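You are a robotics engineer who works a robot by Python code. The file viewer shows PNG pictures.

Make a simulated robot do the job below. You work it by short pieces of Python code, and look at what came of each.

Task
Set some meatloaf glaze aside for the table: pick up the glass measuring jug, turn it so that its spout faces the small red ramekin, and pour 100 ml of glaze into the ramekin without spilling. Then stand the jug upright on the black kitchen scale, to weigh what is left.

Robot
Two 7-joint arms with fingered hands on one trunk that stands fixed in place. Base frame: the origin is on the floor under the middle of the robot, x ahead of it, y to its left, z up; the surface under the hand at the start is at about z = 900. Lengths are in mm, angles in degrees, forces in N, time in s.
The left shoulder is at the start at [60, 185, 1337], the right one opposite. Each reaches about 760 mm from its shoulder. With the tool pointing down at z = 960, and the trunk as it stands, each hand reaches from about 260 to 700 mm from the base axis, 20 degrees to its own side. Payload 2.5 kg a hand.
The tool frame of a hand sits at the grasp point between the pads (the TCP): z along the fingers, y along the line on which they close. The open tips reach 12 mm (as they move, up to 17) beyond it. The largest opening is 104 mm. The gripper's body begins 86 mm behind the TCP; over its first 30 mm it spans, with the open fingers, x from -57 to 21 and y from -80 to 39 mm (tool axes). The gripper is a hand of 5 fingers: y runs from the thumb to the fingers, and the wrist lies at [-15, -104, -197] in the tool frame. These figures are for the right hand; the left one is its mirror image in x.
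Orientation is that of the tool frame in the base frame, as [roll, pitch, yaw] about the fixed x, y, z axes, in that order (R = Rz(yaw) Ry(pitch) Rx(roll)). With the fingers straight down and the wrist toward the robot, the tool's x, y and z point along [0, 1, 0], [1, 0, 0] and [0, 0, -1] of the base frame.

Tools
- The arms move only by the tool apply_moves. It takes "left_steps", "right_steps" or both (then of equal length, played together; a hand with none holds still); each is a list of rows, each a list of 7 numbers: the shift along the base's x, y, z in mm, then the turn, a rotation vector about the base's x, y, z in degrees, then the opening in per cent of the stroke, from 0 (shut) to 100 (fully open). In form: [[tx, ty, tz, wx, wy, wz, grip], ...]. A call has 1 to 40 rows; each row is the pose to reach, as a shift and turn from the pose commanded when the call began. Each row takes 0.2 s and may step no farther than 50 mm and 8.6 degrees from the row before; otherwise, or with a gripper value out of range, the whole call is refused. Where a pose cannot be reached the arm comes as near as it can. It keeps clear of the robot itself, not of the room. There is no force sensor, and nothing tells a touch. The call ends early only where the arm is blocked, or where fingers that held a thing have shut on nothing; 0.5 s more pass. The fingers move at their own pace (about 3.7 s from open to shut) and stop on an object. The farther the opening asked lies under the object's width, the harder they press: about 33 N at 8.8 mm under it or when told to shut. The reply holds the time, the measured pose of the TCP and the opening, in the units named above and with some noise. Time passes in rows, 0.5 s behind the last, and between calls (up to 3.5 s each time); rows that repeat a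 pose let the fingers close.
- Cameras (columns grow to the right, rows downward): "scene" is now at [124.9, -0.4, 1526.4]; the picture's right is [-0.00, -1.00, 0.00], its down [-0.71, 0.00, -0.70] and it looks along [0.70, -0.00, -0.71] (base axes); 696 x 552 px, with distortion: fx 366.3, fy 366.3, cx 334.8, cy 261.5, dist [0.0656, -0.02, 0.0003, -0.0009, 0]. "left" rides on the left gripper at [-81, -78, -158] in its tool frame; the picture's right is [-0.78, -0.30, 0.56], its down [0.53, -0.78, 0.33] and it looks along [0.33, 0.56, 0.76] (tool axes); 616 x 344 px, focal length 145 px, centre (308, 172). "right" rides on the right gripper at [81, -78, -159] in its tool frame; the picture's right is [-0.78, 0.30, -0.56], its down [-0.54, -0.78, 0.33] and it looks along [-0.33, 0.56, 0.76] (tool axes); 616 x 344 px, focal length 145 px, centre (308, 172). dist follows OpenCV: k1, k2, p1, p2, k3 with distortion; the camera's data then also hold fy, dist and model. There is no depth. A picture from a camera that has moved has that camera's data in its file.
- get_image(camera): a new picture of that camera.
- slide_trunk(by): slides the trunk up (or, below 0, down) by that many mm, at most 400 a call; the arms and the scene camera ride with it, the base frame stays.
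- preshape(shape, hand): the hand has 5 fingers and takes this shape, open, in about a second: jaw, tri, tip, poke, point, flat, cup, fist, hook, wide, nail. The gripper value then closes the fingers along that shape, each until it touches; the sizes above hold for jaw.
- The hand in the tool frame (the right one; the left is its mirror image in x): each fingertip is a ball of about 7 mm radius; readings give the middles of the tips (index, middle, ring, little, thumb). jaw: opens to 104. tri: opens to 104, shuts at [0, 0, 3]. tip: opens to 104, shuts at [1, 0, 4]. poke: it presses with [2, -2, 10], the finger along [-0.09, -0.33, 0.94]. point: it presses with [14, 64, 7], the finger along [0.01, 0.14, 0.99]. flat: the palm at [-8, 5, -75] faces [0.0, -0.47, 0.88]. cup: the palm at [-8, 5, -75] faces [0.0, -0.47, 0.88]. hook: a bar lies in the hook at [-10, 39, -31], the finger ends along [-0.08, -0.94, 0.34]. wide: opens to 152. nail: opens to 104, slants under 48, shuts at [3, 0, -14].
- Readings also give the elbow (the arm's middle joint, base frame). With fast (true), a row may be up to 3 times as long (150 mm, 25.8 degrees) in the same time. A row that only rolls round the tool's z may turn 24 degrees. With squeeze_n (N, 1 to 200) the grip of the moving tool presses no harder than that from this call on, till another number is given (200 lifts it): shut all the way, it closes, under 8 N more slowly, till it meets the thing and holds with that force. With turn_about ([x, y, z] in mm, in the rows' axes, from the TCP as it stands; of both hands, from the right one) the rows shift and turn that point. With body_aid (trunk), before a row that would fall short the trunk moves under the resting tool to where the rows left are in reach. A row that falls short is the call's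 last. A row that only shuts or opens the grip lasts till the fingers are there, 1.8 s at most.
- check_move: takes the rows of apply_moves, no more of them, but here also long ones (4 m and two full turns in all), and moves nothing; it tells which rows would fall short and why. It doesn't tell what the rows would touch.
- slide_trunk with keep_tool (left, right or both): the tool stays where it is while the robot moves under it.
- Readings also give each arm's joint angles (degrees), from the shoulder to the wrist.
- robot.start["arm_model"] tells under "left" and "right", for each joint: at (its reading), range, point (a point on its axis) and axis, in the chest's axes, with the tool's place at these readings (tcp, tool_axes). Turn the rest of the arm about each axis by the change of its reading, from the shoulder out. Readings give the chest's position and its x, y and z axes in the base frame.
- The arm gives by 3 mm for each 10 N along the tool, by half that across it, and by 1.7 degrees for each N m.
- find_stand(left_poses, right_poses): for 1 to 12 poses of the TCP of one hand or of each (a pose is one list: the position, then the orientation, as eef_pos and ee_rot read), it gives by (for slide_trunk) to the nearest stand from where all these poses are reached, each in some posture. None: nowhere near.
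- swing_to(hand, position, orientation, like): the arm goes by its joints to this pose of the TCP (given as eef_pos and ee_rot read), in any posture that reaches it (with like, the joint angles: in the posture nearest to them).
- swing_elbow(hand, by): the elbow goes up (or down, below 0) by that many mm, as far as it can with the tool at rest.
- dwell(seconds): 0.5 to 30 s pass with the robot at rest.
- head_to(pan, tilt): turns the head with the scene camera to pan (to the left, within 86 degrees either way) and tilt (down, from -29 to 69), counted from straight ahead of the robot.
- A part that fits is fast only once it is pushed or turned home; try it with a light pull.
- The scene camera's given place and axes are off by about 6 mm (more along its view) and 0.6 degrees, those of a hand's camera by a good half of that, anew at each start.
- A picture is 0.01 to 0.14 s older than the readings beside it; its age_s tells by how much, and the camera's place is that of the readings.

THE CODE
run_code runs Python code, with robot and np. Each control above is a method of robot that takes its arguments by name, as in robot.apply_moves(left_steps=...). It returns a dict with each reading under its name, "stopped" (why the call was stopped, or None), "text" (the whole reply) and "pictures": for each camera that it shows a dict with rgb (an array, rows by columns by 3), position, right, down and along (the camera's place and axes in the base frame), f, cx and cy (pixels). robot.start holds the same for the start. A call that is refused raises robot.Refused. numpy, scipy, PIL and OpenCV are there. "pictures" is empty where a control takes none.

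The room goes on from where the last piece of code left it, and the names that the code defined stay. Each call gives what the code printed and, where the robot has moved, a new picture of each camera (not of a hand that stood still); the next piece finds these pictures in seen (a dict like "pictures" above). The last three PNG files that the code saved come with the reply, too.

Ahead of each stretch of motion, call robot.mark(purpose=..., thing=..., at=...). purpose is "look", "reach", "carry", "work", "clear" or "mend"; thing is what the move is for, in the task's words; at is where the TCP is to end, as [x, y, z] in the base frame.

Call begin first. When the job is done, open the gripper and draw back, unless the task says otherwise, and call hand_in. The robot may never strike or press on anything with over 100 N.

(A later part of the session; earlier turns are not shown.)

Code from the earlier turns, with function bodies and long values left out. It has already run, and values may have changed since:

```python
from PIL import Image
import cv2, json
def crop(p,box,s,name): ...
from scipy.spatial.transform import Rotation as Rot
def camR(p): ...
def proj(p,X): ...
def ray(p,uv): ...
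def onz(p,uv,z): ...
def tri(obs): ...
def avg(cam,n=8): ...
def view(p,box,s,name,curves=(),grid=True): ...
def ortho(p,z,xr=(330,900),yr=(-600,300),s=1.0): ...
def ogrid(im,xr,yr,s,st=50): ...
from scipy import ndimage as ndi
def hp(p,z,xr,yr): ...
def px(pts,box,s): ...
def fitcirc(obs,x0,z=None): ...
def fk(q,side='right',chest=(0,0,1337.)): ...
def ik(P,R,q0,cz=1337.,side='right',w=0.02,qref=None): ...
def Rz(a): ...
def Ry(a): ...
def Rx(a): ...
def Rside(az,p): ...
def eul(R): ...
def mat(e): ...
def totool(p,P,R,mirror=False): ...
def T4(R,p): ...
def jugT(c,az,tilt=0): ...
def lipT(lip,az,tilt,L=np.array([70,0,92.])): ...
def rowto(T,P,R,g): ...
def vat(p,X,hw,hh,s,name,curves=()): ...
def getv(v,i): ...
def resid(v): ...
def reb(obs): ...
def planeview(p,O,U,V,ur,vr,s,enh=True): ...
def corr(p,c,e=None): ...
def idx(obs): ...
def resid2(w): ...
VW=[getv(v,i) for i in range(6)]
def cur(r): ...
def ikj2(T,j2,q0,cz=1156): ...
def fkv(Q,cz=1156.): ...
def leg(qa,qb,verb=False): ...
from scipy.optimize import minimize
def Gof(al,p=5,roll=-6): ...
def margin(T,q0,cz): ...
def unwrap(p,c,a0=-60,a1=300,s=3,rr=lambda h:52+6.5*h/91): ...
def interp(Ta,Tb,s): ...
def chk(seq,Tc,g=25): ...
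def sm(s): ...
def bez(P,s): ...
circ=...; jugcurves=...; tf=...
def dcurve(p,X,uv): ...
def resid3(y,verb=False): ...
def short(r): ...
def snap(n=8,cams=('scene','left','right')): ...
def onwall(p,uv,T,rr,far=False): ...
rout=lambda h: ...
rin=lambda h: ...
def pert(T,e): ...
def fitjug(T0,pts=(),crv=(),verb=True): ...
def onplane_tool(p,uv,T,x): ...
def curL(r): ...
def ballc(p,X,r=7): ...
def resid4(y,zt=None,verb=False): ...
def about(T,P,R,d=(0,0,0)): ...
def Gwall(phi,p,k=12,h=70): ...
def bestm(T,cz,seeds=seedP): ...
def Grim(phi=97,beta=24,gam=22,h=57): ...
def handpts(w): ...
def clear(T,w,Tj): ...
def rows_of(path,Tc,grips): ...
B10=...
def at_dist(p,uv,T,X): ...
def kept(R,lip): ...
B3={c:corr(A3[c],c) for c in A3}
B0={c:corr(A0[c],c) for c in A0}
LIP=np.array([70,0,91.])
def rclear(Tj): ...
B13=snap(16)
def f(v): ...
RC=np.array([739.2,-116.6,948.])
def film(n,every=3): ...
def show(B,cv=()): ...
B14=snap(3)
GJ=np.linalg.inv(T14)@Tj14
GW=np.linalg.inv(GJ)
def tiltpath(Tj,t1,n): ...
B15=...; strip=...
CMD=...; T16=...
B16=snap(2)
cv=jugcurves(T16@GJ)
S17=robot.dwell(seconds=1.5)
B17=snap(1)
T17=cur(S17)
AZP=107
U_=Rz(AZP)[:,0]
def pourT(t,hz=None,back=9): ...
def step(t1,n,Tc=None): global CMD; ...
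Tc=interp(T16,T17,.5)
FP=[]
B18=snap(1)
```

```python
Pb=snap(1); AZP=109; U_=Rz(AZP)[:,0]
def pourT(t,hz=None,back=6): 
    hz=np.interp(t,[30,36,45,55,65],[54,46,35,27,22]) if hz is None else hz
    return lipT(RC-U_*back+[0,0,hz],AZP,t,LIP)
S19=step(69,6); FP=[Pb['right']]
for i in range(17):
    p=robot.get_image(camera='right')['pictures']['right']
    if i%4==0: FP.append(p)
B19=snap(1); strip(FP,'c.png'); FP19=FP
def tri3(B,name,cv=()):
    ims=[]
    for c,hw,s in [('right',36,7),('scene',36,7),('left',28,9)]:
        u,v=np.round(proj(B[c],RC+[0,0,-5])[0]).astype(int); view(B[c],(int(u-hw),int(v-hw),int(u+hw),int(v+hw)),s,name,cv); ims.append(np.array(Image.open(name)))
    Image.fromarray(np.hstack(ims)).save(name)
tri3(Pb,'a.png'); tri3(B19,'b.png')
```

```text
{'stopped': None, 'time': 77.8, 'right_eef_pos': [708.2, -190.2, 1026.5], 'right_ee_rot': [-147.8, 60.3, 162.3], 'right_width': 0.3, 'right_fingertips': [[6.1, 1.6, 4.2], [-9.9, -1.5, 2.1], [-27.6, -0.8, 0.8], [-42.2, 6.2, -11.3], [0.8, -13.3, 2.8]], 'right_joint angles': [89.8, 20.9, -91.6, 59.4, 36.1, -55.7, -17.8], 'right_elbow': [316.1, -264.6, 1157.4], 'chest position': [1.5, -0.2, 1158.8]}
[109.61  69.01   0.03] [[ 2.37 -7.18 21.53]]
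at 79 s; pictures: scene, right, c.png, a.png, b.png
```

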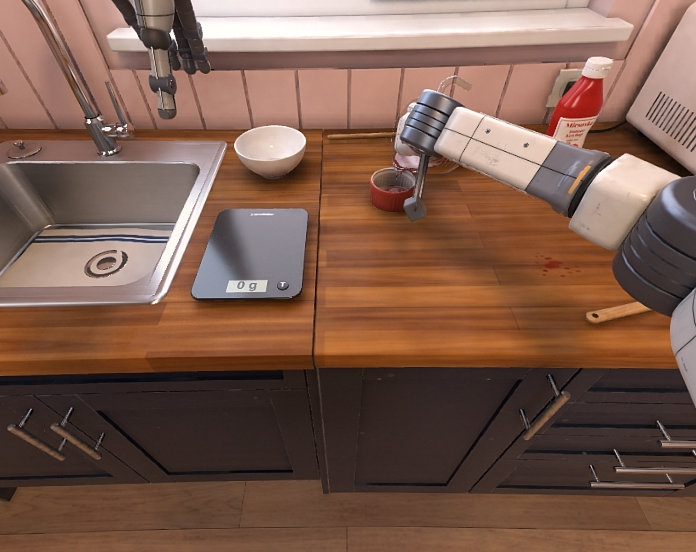

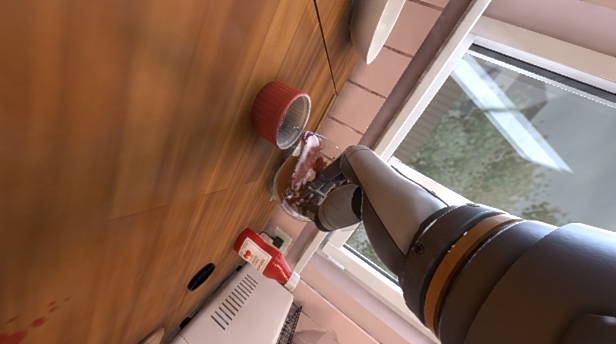

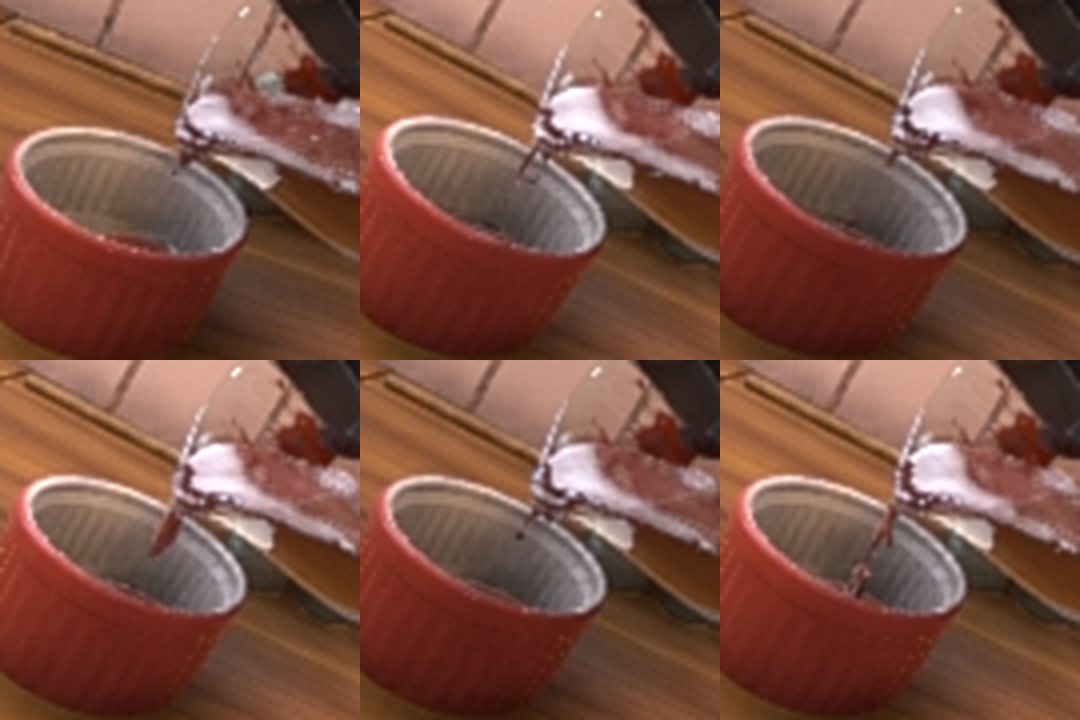

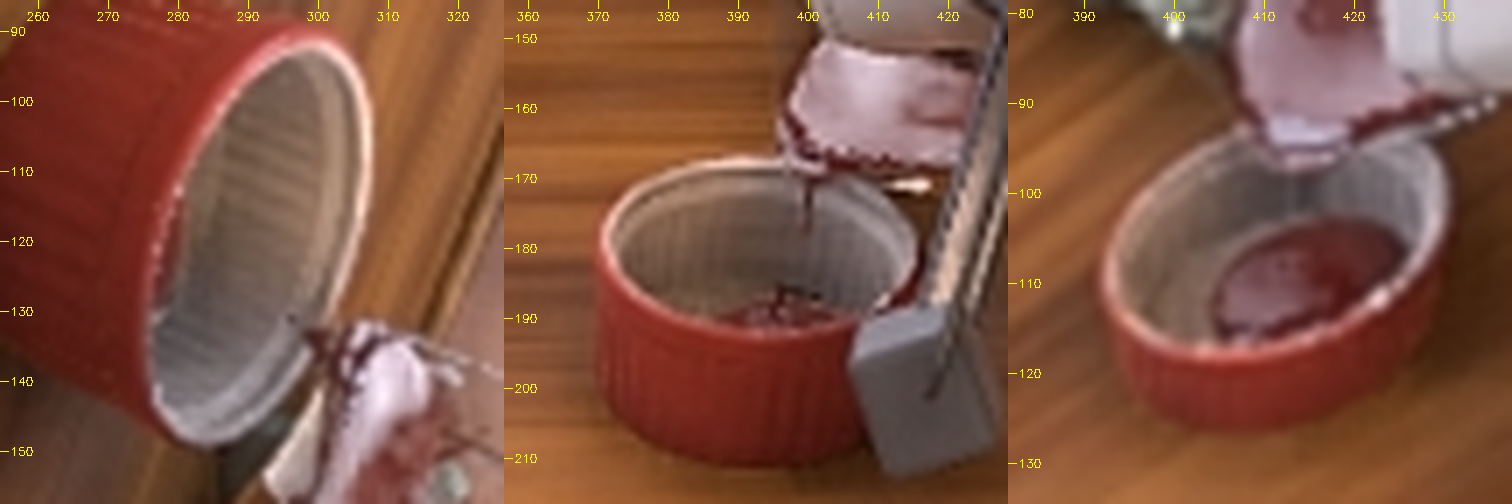

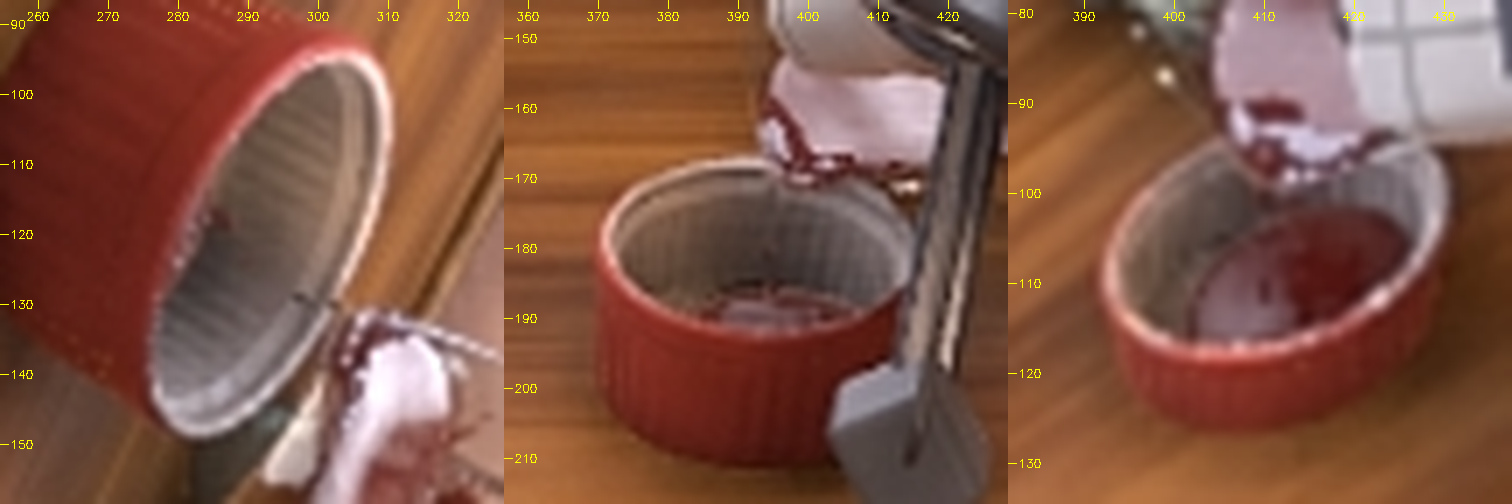

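```python
Pb=snap(1); AZP=111; U_=Rz(AZP)[:,0]
S20=step(76,7)
B20=snap(1)
def ramwrap(p,r=38.3,s=6):
    A,Z=np.meshgrid(np.radians(np.arange(70,-90,-1/3)),np.arange(956,904,-1/s))
    P=np.c_[RC[0]+r*np.cos(A).ravel(),RC[1]+r*np.sin(A).ravel(),Z.ravel()]
    uv=proj(p,P).reshape(A.shape+(2,)).astype(np.float32); im=cv2.remap(p['rgb'],uv[...,0],uv[...,1],cv2.INTER_CUBIC)
    for z in range(910,955,5): cv2.putText(im,'-%d'%z,(0,(956-z)*s+3),0,.35,(255,255,0)); [cv2.circle(im,(u,(956-z)*s),1,(0,255,0),-1) for u in (120,240,360)]
    return im
tri3(Pb,'a.png'); tri3(B20,'b.png')
Image.fromarray(np.vstack([np.hstack([ramwrap(B[c]) for c in ['right','scene','left']]) for B in [B17,Pb,B20]])).save('c.png'); P20=Pb
```

```text
{'stopped': None, 'time': 84.9, 'right_eef_pos': [706.0, -182.8, 1031.0], 'right_ee_rot': [-134.7, 63.9, 176.0], 'right_width': 0.3, 'right_fingertips': [[5.8, 3.1, 3.7], [-9.9, -1.5, 2.1], [-27.6, -0.8, 0.8], [-42.2, 6.2, -11.3], [1.1, -14.5, 1.8]], 'right_joint angles': [91.1, 20.4, -96.4, 62.2, 31.6, -56.4, -16.0], 'right_elbow': [319.6, -262.7, 1161.0], 'chest position': [1.3, -0.4, 1157.4]}
[112.3   76.1    0.64] [[ 0.31 -5.56 19.99]]
at 85 s; pictures: scene, right, a.png, b.png, c.png
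```

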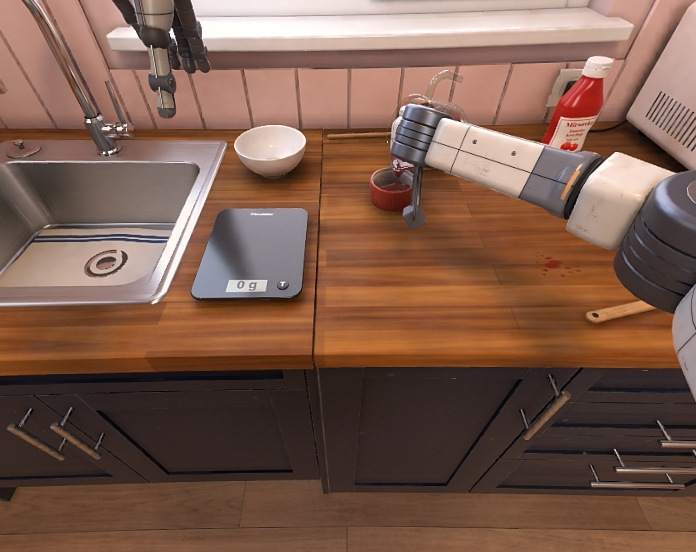

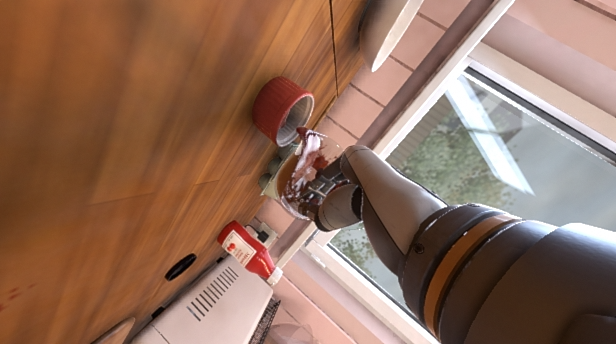

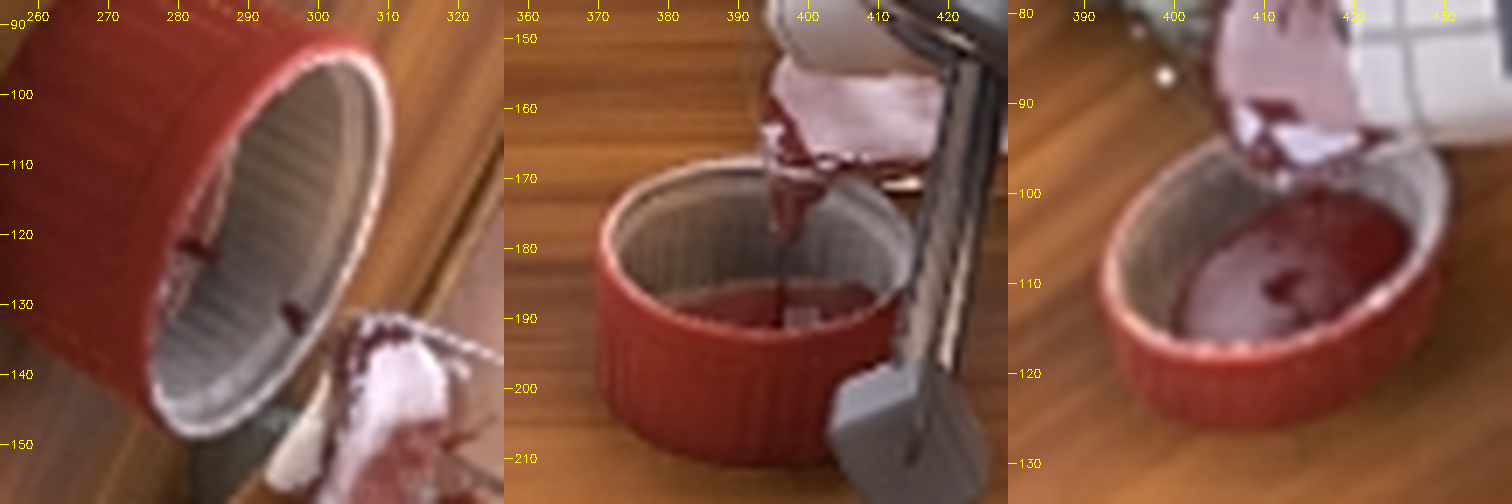

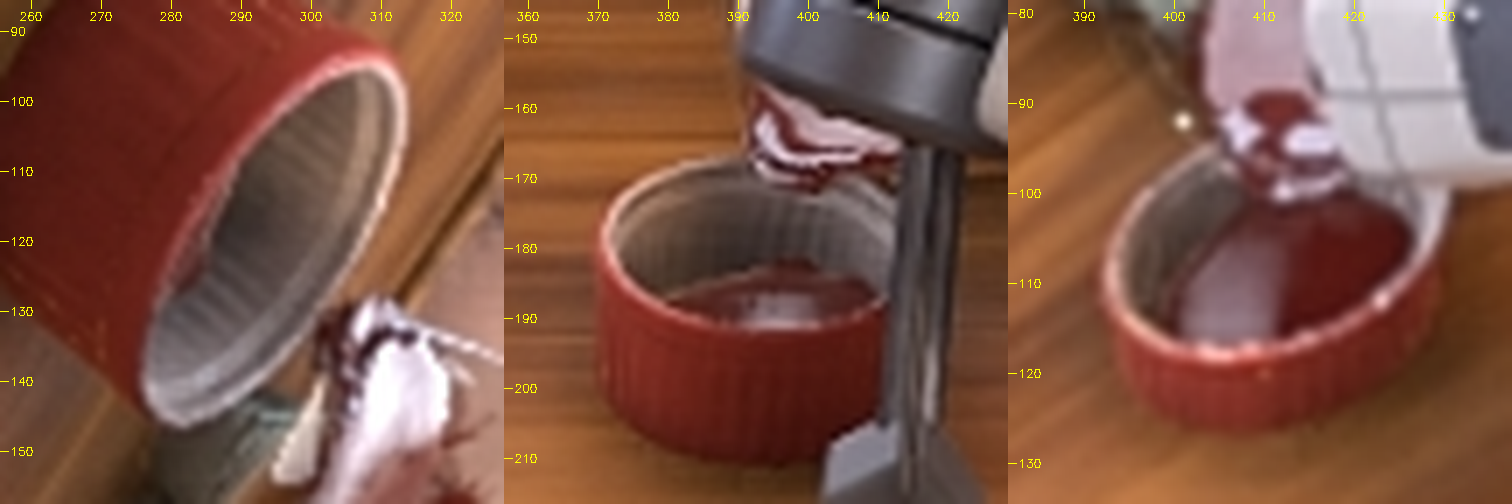

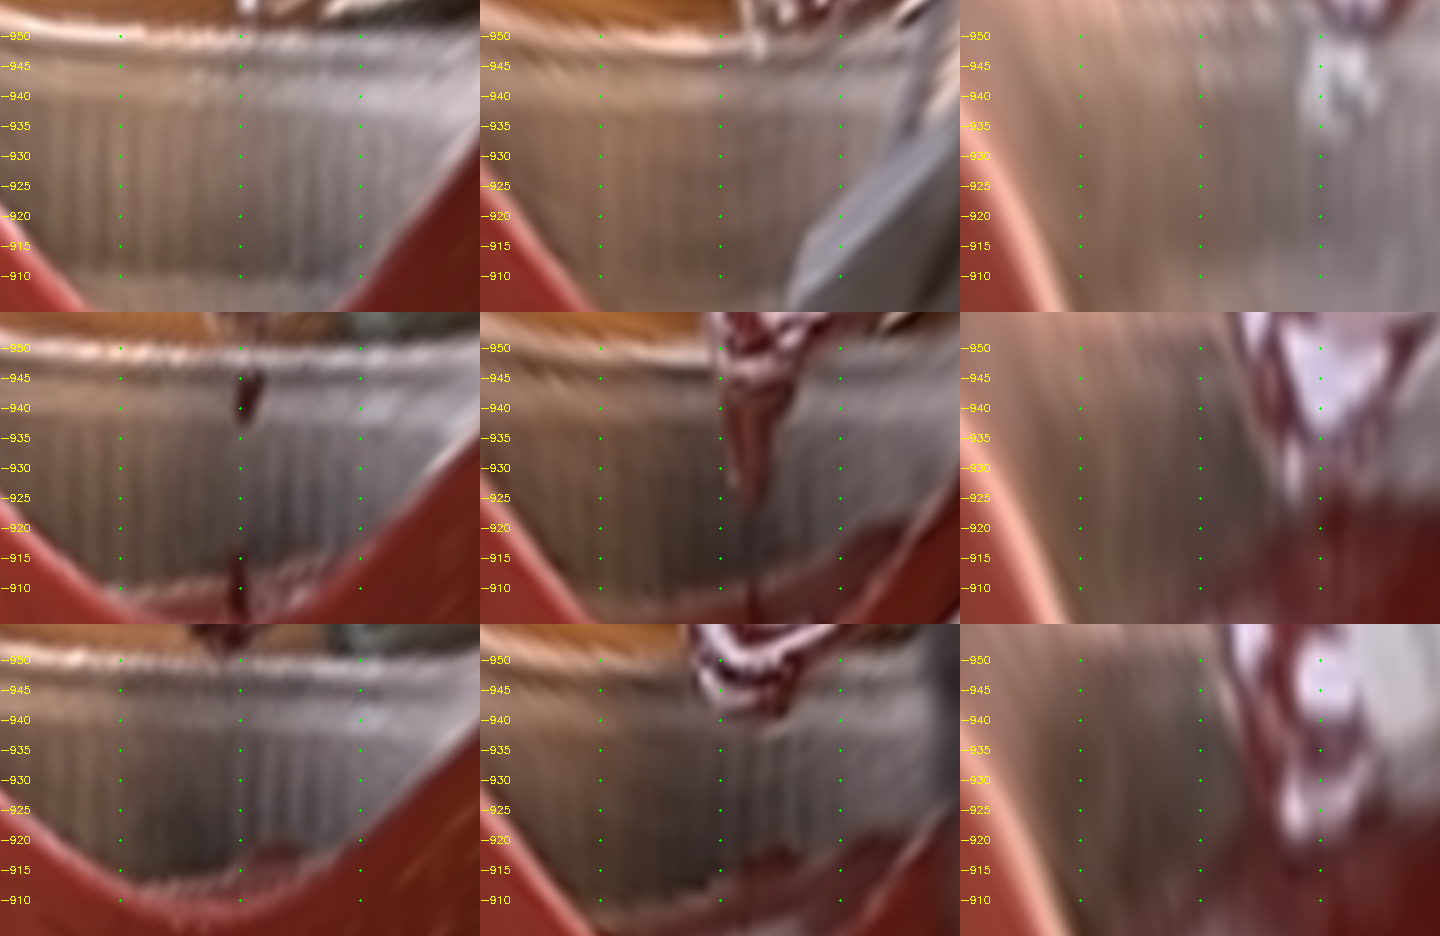

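```python
B21=snap(2)
tri3(B21,'a.png')
Image.fromarray(np.vstack([np.hstack([ramwrap(B[c]) for c in ['right','scene','left']]) for B in [B21]])).save('b.png')
view(B21['right'],(240,65,380,245),6,'c.png')
```

```text
at 89 s; pictures: a.png, b.png, c.png
```

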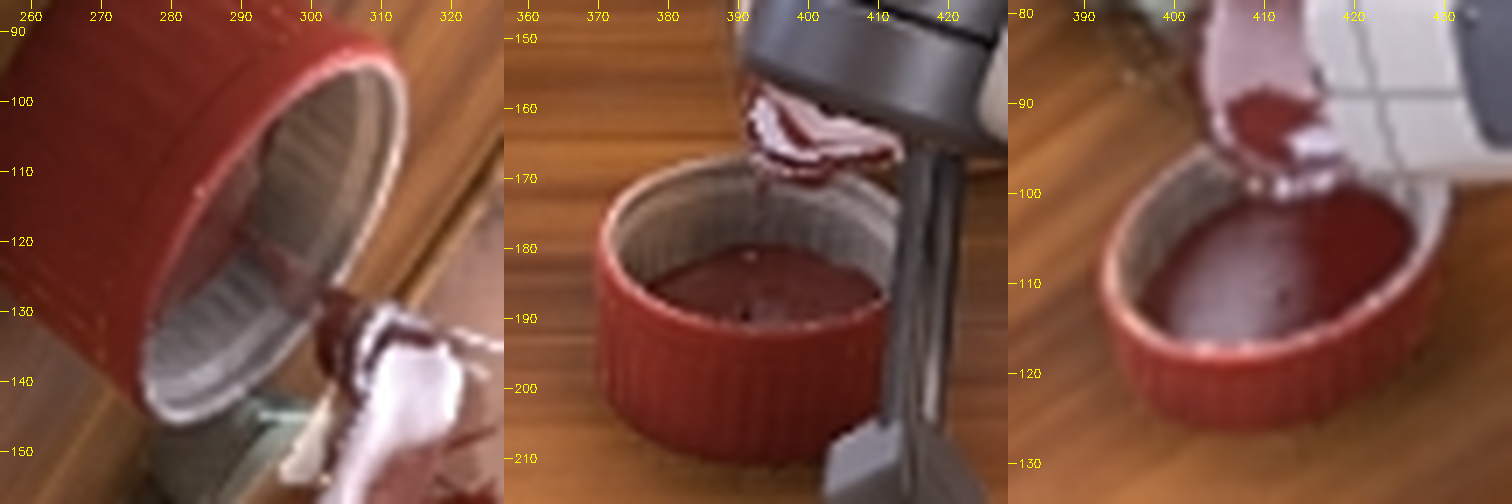

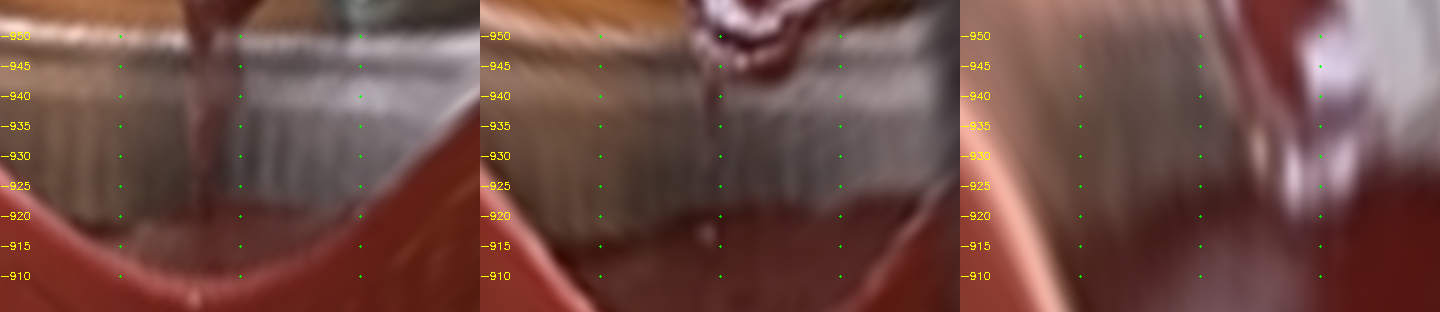

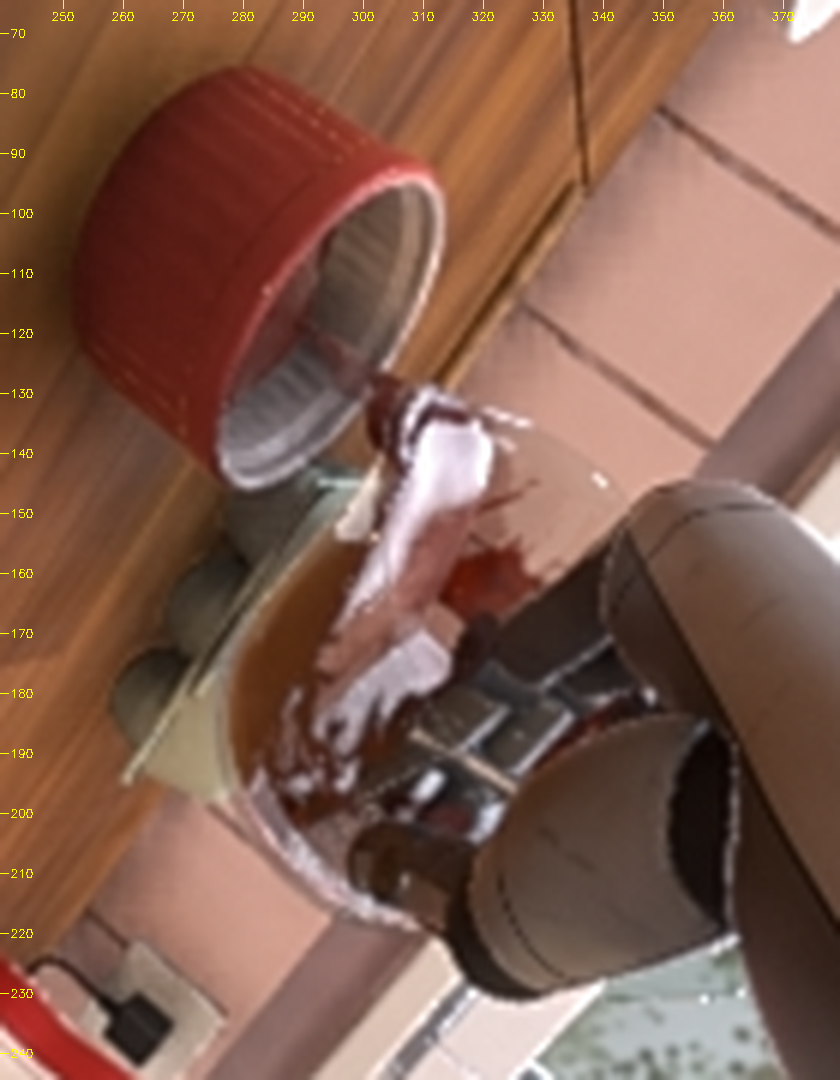

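```python
S22=step(58,6)
B22a=snap(1); B22=snap(6)
tri3(B22,'a.png')
Image.fromarray(np.vstack([np.hstack([ramwrap(B[c]) for c in ['right','scene','left']]) for B in [B22a,B22]])).save('b.png')
view(B22['right'],(240,65,380,245),6,'c.png')
```

```text
{'stopped': None, 'time': 94.5, 'right_eef_pos': [712.8, -199.8, 1017.7], 'right_ee_rot': [-162.3, 52.7, 152.1], 'right_width': 0.3, 'right_fingertips': [[6.7, 4.0, 4.2], [-9.9, -1.5, 2.1], [-27.6, -0.5, -0.9], [-42.0, 3.9, -12.1], [2.7, -13.3, 2.3]], 'right_joint angles': [90.0, 23.8, -88.3, 55.4, 49.8, -49.4, -25.5], 'right_elbow': [314.4, -275.1, 1158.7], 'chest position': [1.3, -0.4, 1157.4]}
[111.54  58.02   0.02] [[ 1.07 -6.47 23.58]]
at 97 s; pictures: scene, right, a.png, b.png, c.png
```

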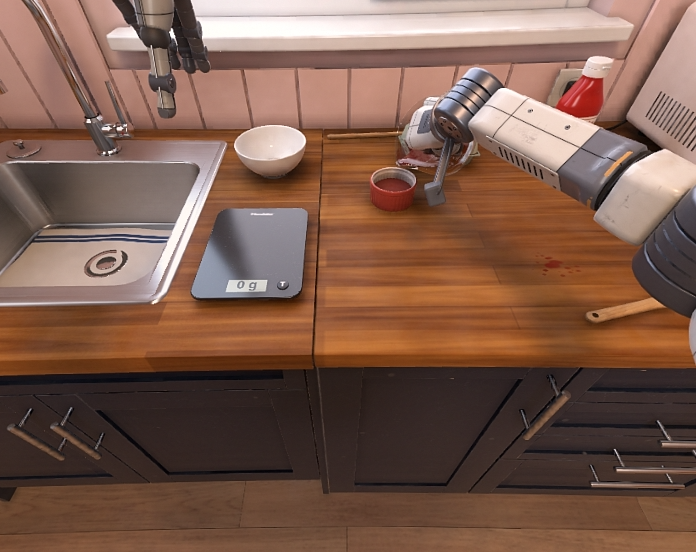

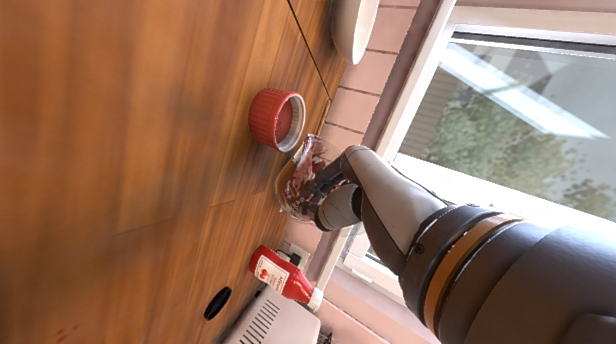

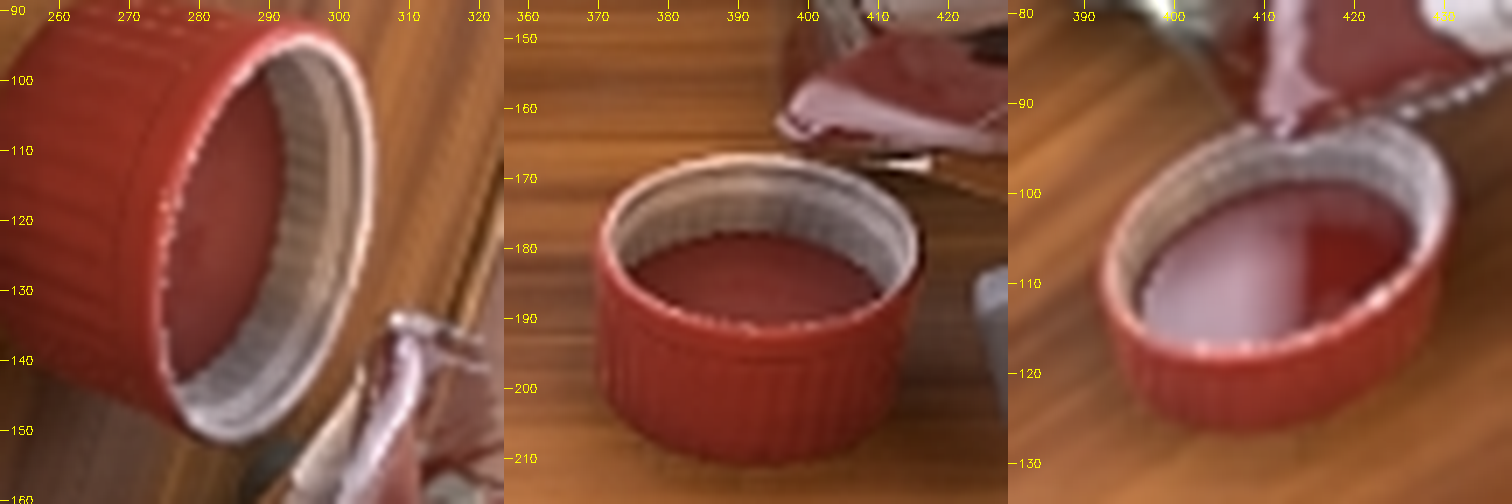

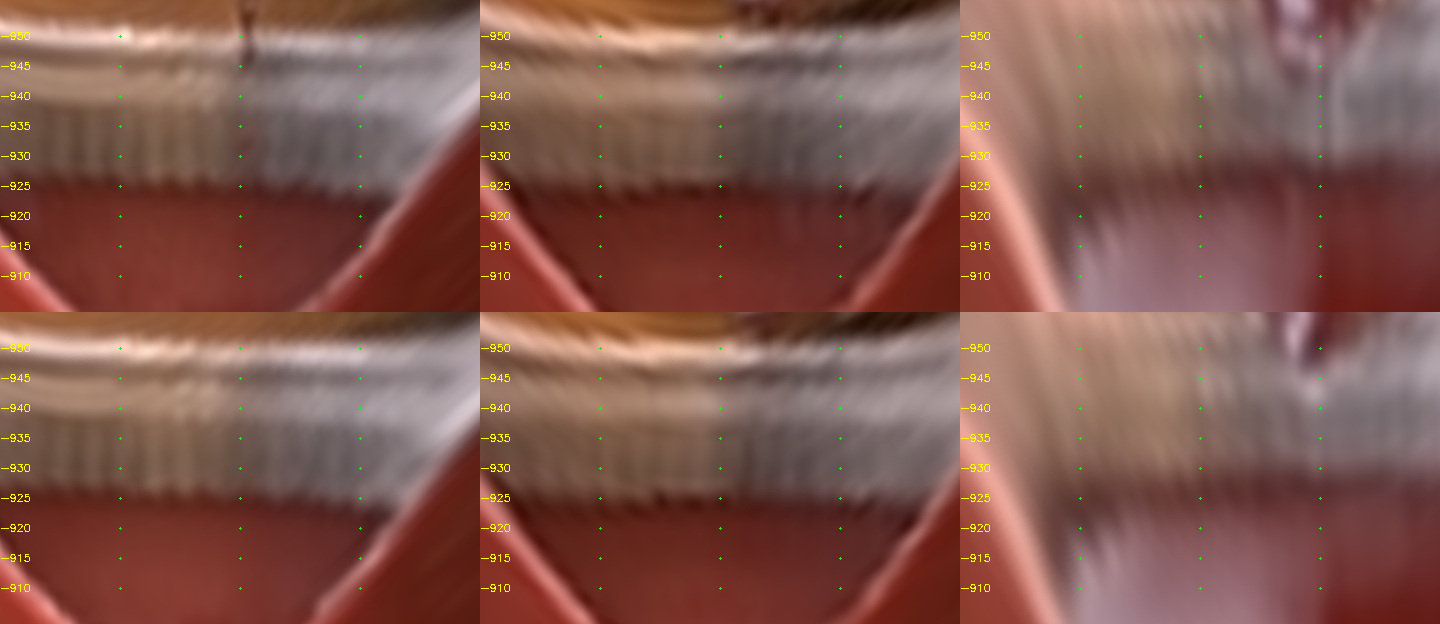

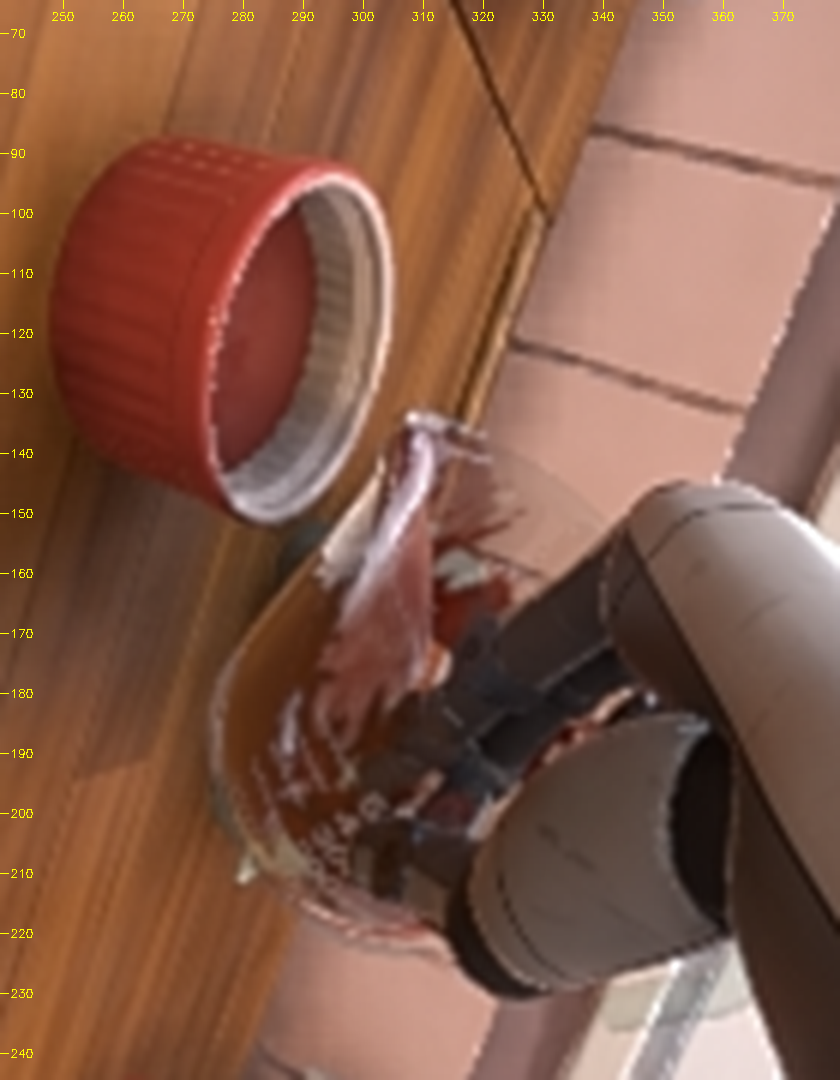

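```python
B23=snap(8)
def enh(p,g=1.6):
    q=dict(p); q['rgb']=np.clip(p['rgb'].astype(float)*g,0,255).astype(np.uint8); return q
view(enh(B23['right']),(262,88,322,156),15,'a.png')
ims=[]
for p,box in [(B23['scene'],(366,162,420,198)),(B23['left'],(384,86,438,122))]:
    view(enh(p,1.3),box,16,'b.png'); ims.append(np.array(Image.open('b.png')))
Image.fromarray(np.vstack(ims)).save('b.png')
Image.fromarray(np.vstack([np.hstack([planeview(B[c],[RC[0],RC[1],912],[0,-1,0],[1,0,0],(-50,50),(-30,60),4,False) for c in ['right','scene','left']]) for B in [B18,B19,P20]])).save('c.png')
```

```text
at 99 s; pictures: a.png, b.png, c.png
```

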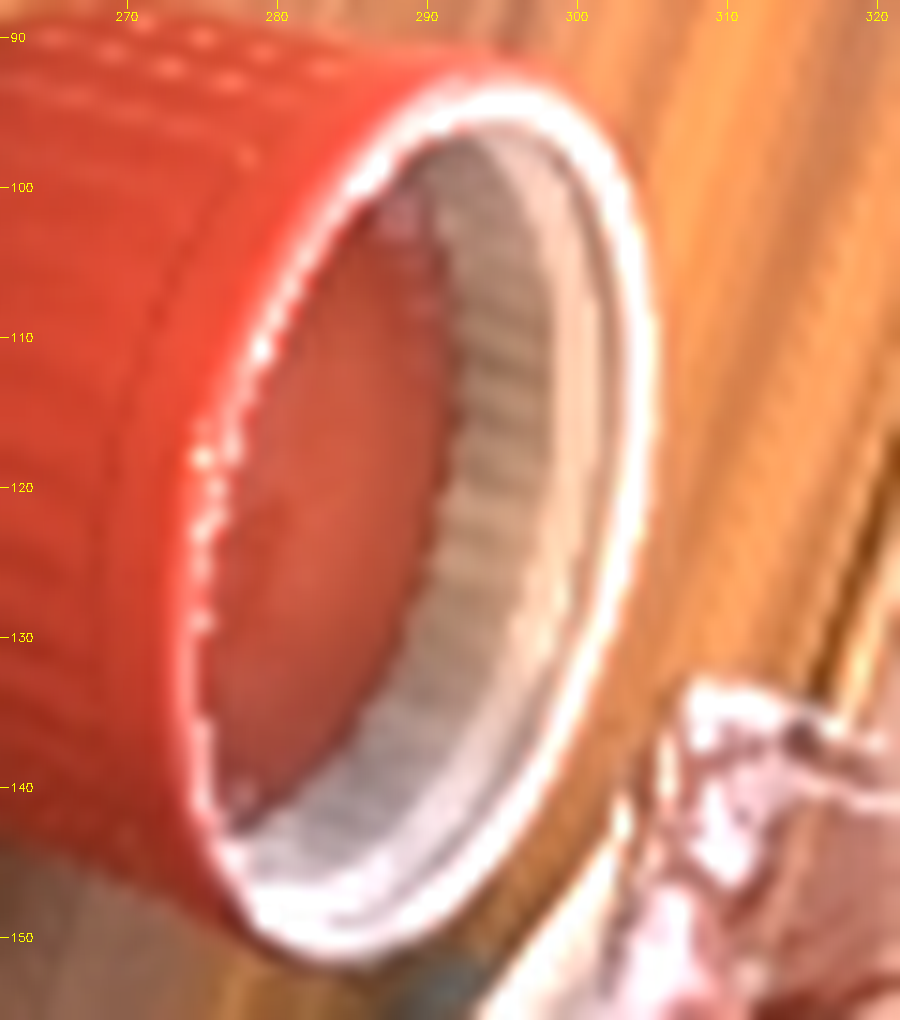

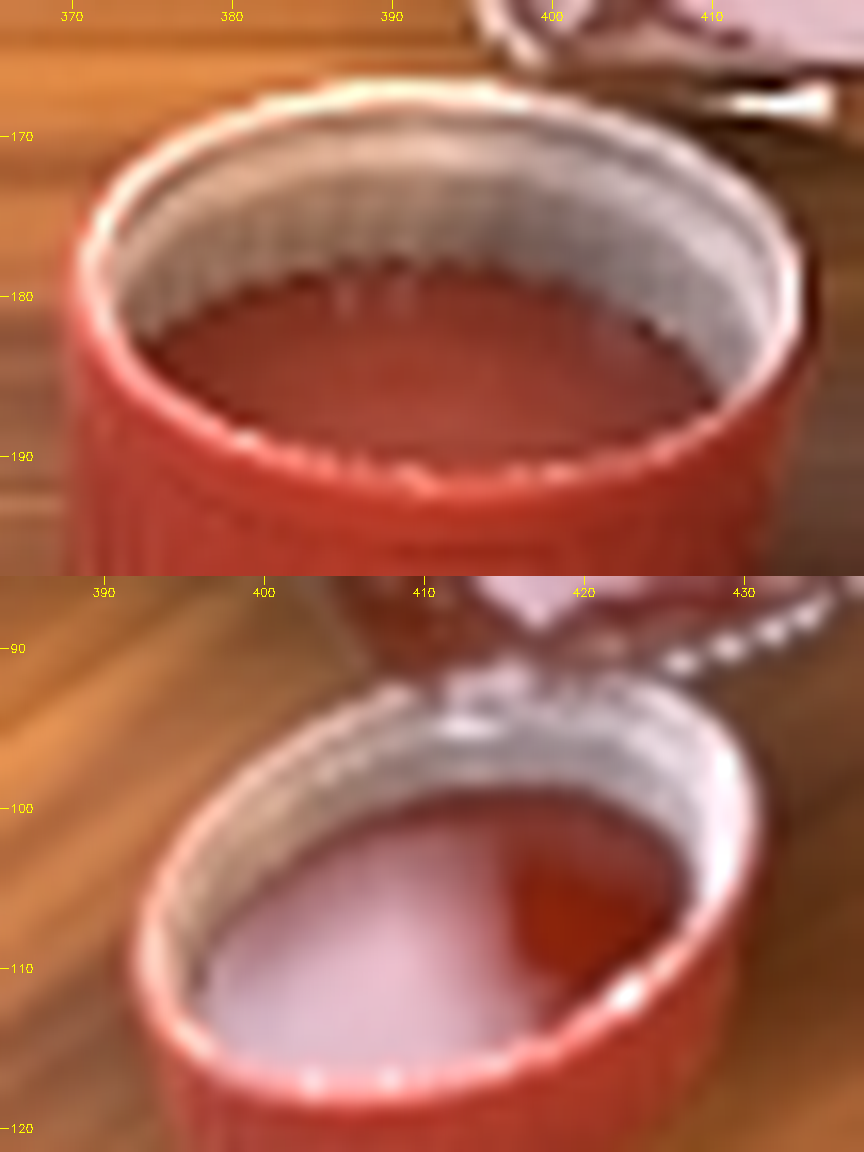

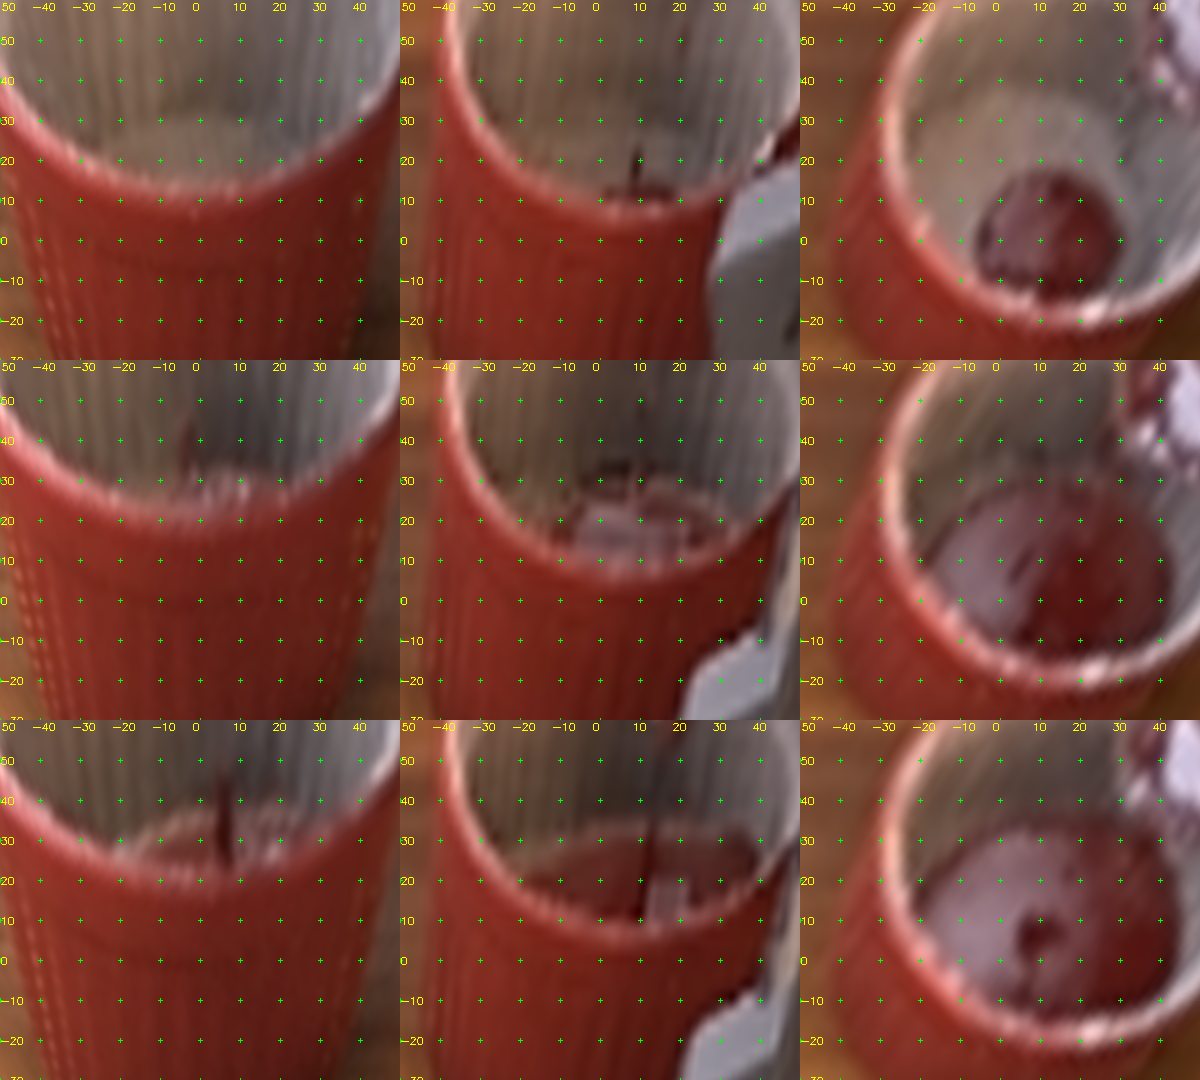

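```python
def align(p):
    g=p['rgb'][...,1:].astype(np.float32).mean(2); X=circ(42,948,120)+[RC[0],RC[1],0]; uv=proj(p,X); c=uv.mean(0)
    def sc(e):
        q=(uv-c)*(1+e[2]/100)+c+e[:2]; return -np.log(ndi.map_coordinates(g,[q[:,1],q[:,0]],order=3,prefilter=False)+10).mean()+.002*e[2]**2
    best=min(([a,b,0] for a in np.arange(-2,2.1,.5) for b in np.arange(-2,2.1,.5)),key=lambda e:sc(np.array(e)))
    e=minimize(sc,np.array(best,float),method='Nelder-Mead',options=dict(initial_simplex=np.vstack([best,np.array(best)+.4*np.eye(3)]))).x
    q=dict(p); q['cx']=p['cx']+e[0]; q['cy']=p['cy']+e[1]; print(e,end=' '); return q
def st(im): 
    return np.clip((im.astype(float)-50)*1.9,0,255).astype(np.uint8)
L=[VW[2],VW[5],B10['right'],B13['right'],B14['right'],B15['right'],B0['scene'],B3['scene'],B13['left'],B23['right'],B23['scene'],B23['left']]
LA=[align(p) for p in L]
W=[st(ramwrap(p,38.3,5)) for p in LA]
Image.fromarray(np.vstack([np.hstack(W[i:i+3]) for i in range(0,12,3)])).save('a.png')
L2=[B18['scene'],B18['left'],B19['scene'],B19['left'],P20['scene'],P20['left']]; LA2=[align(p) for p in L2]
Image.fromarray(np.vstack([np.hstack([planeview(enh(p,1.5),[RC[0],RC[1],910],[0,-1,0],[1,0,0],(-40,55),(-25,50),5,False) for p in LA2[i::2]]) for i in range(2)])).save('b.png')
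```

```text
[ 0.45  0.45 -3.03] [ 0.51  1.11 -2.22] [-0.42  0.25 -2.23] [-0.04 -0.87 -1.79] [ 0.18 -0.84 -1.52] [-0.13 -1.5  -1.85] [-0.24 -0.03 -2.28] [-0.76  0.37 -1.15] [ 0.07 -0.96 -2.35] [ 0.25 -1.78 -0.66] [-0.84  0.62 -0.52] [ 0.11 -0.73 -1.87] [-1.06  0.62 -1.91] [-0.12 -0.57 -1.95] [-1.11  0.51 -1.9 ] [-0.02 -0.64 -1.23] [-1.08  0.68 -1.41] [-0.03 -0.73 -1.1 ]
at 99 s; pictures: a.png, b.png
```

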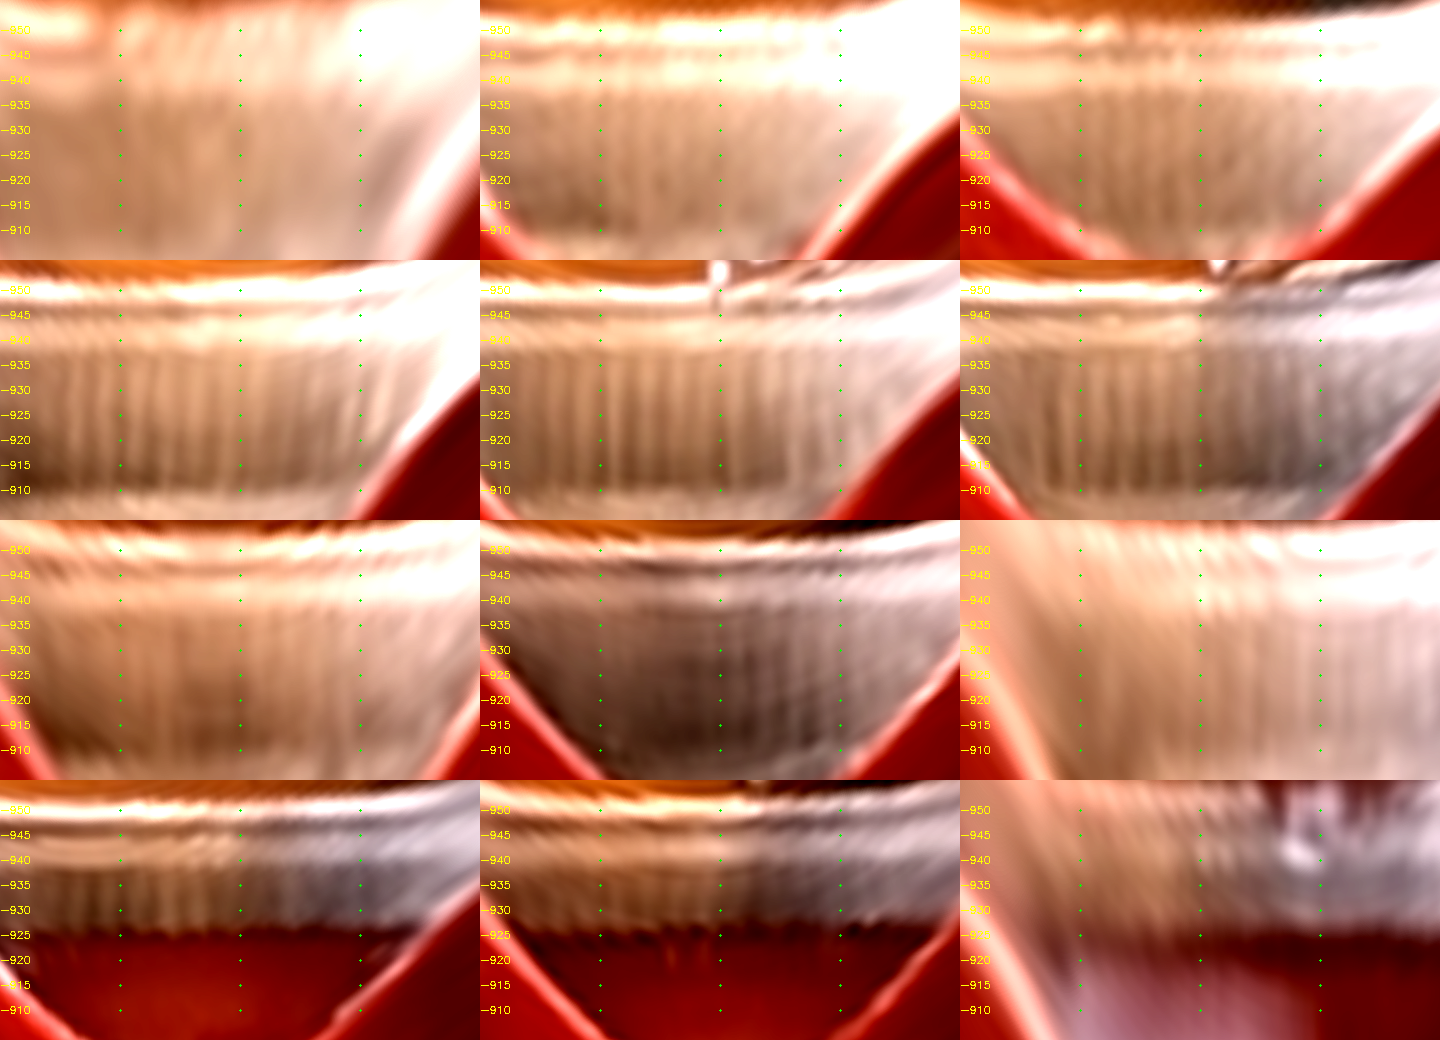

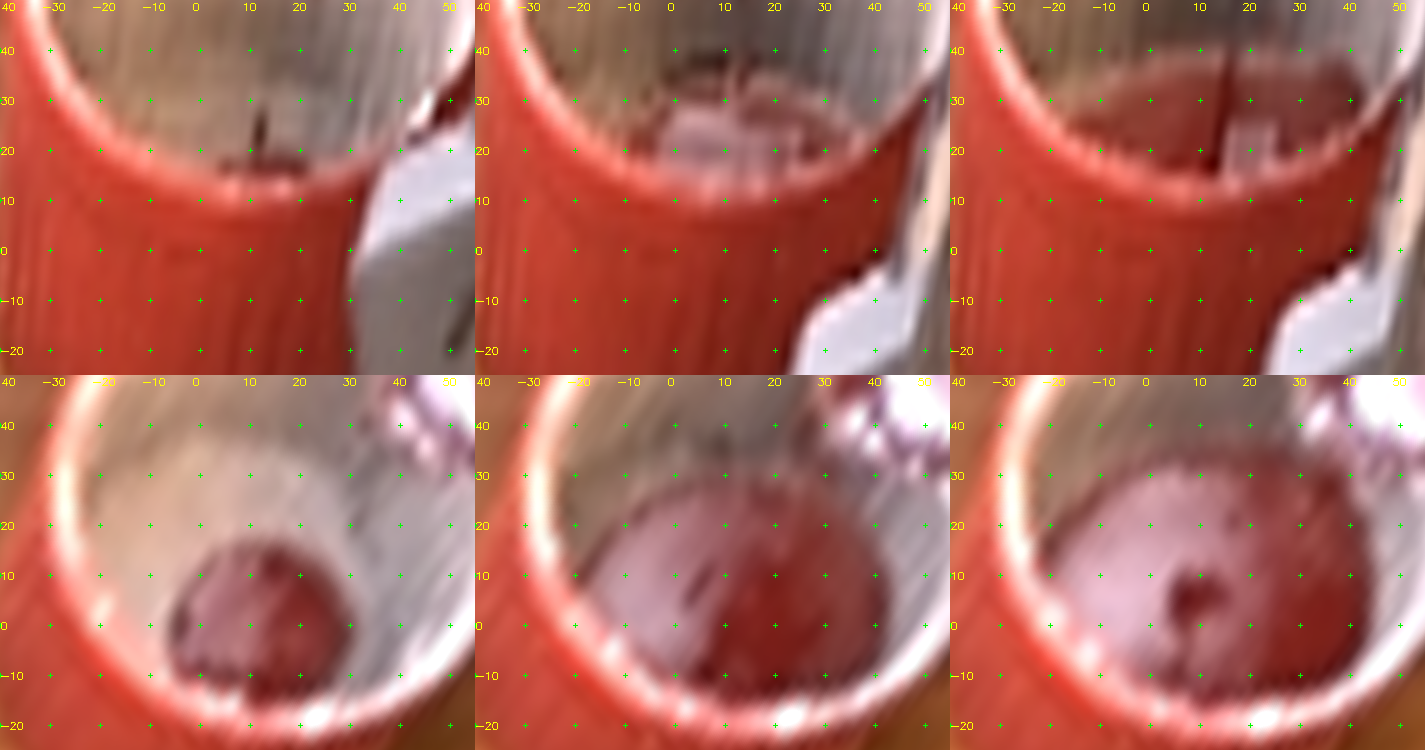

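```python
s21,l21,r21=align(B21['scene']),align(B21['left']),align(B21['right'])
def box0(p,hw): u,v=np.round(proj(p,RC+[0,0,-5])[0]).astype(int); return (u-hw,v-hw)
print(); X,e=tri([(s21,px((747-504,313),box0(B21['scene'],36),7)),(l21,px((1285-1008,298),box0(B21['left'],28),9))]); print(X-[RC[0],RC[1],0],e)
for c,box,s,nm in [('right',(268,122,352,234),8,'a.png'),('left',(395,20,460,102),9,'b.png'),('scene',(390,130,482,186),8,'c.png')]:
    ims=[]
    for B in [B16,B23]:
        view(enh(B[c],1.35),box,s,nm); ims.append(np.array(Image.open(nm)))
    Image.fromarray(np.hstack(ims)).save(nm)
```

```text
[-0.84  0.65 -0.51] [-0.04 -0.67 -1.03] [ 1.44 -2.17 -0.49] 
[-14.37   3.34 934.28] [array([-0.2,  0.1]), array([ 0.1, -0.2])]
at 99 s; pictures: a.png, b.png, c.png
```

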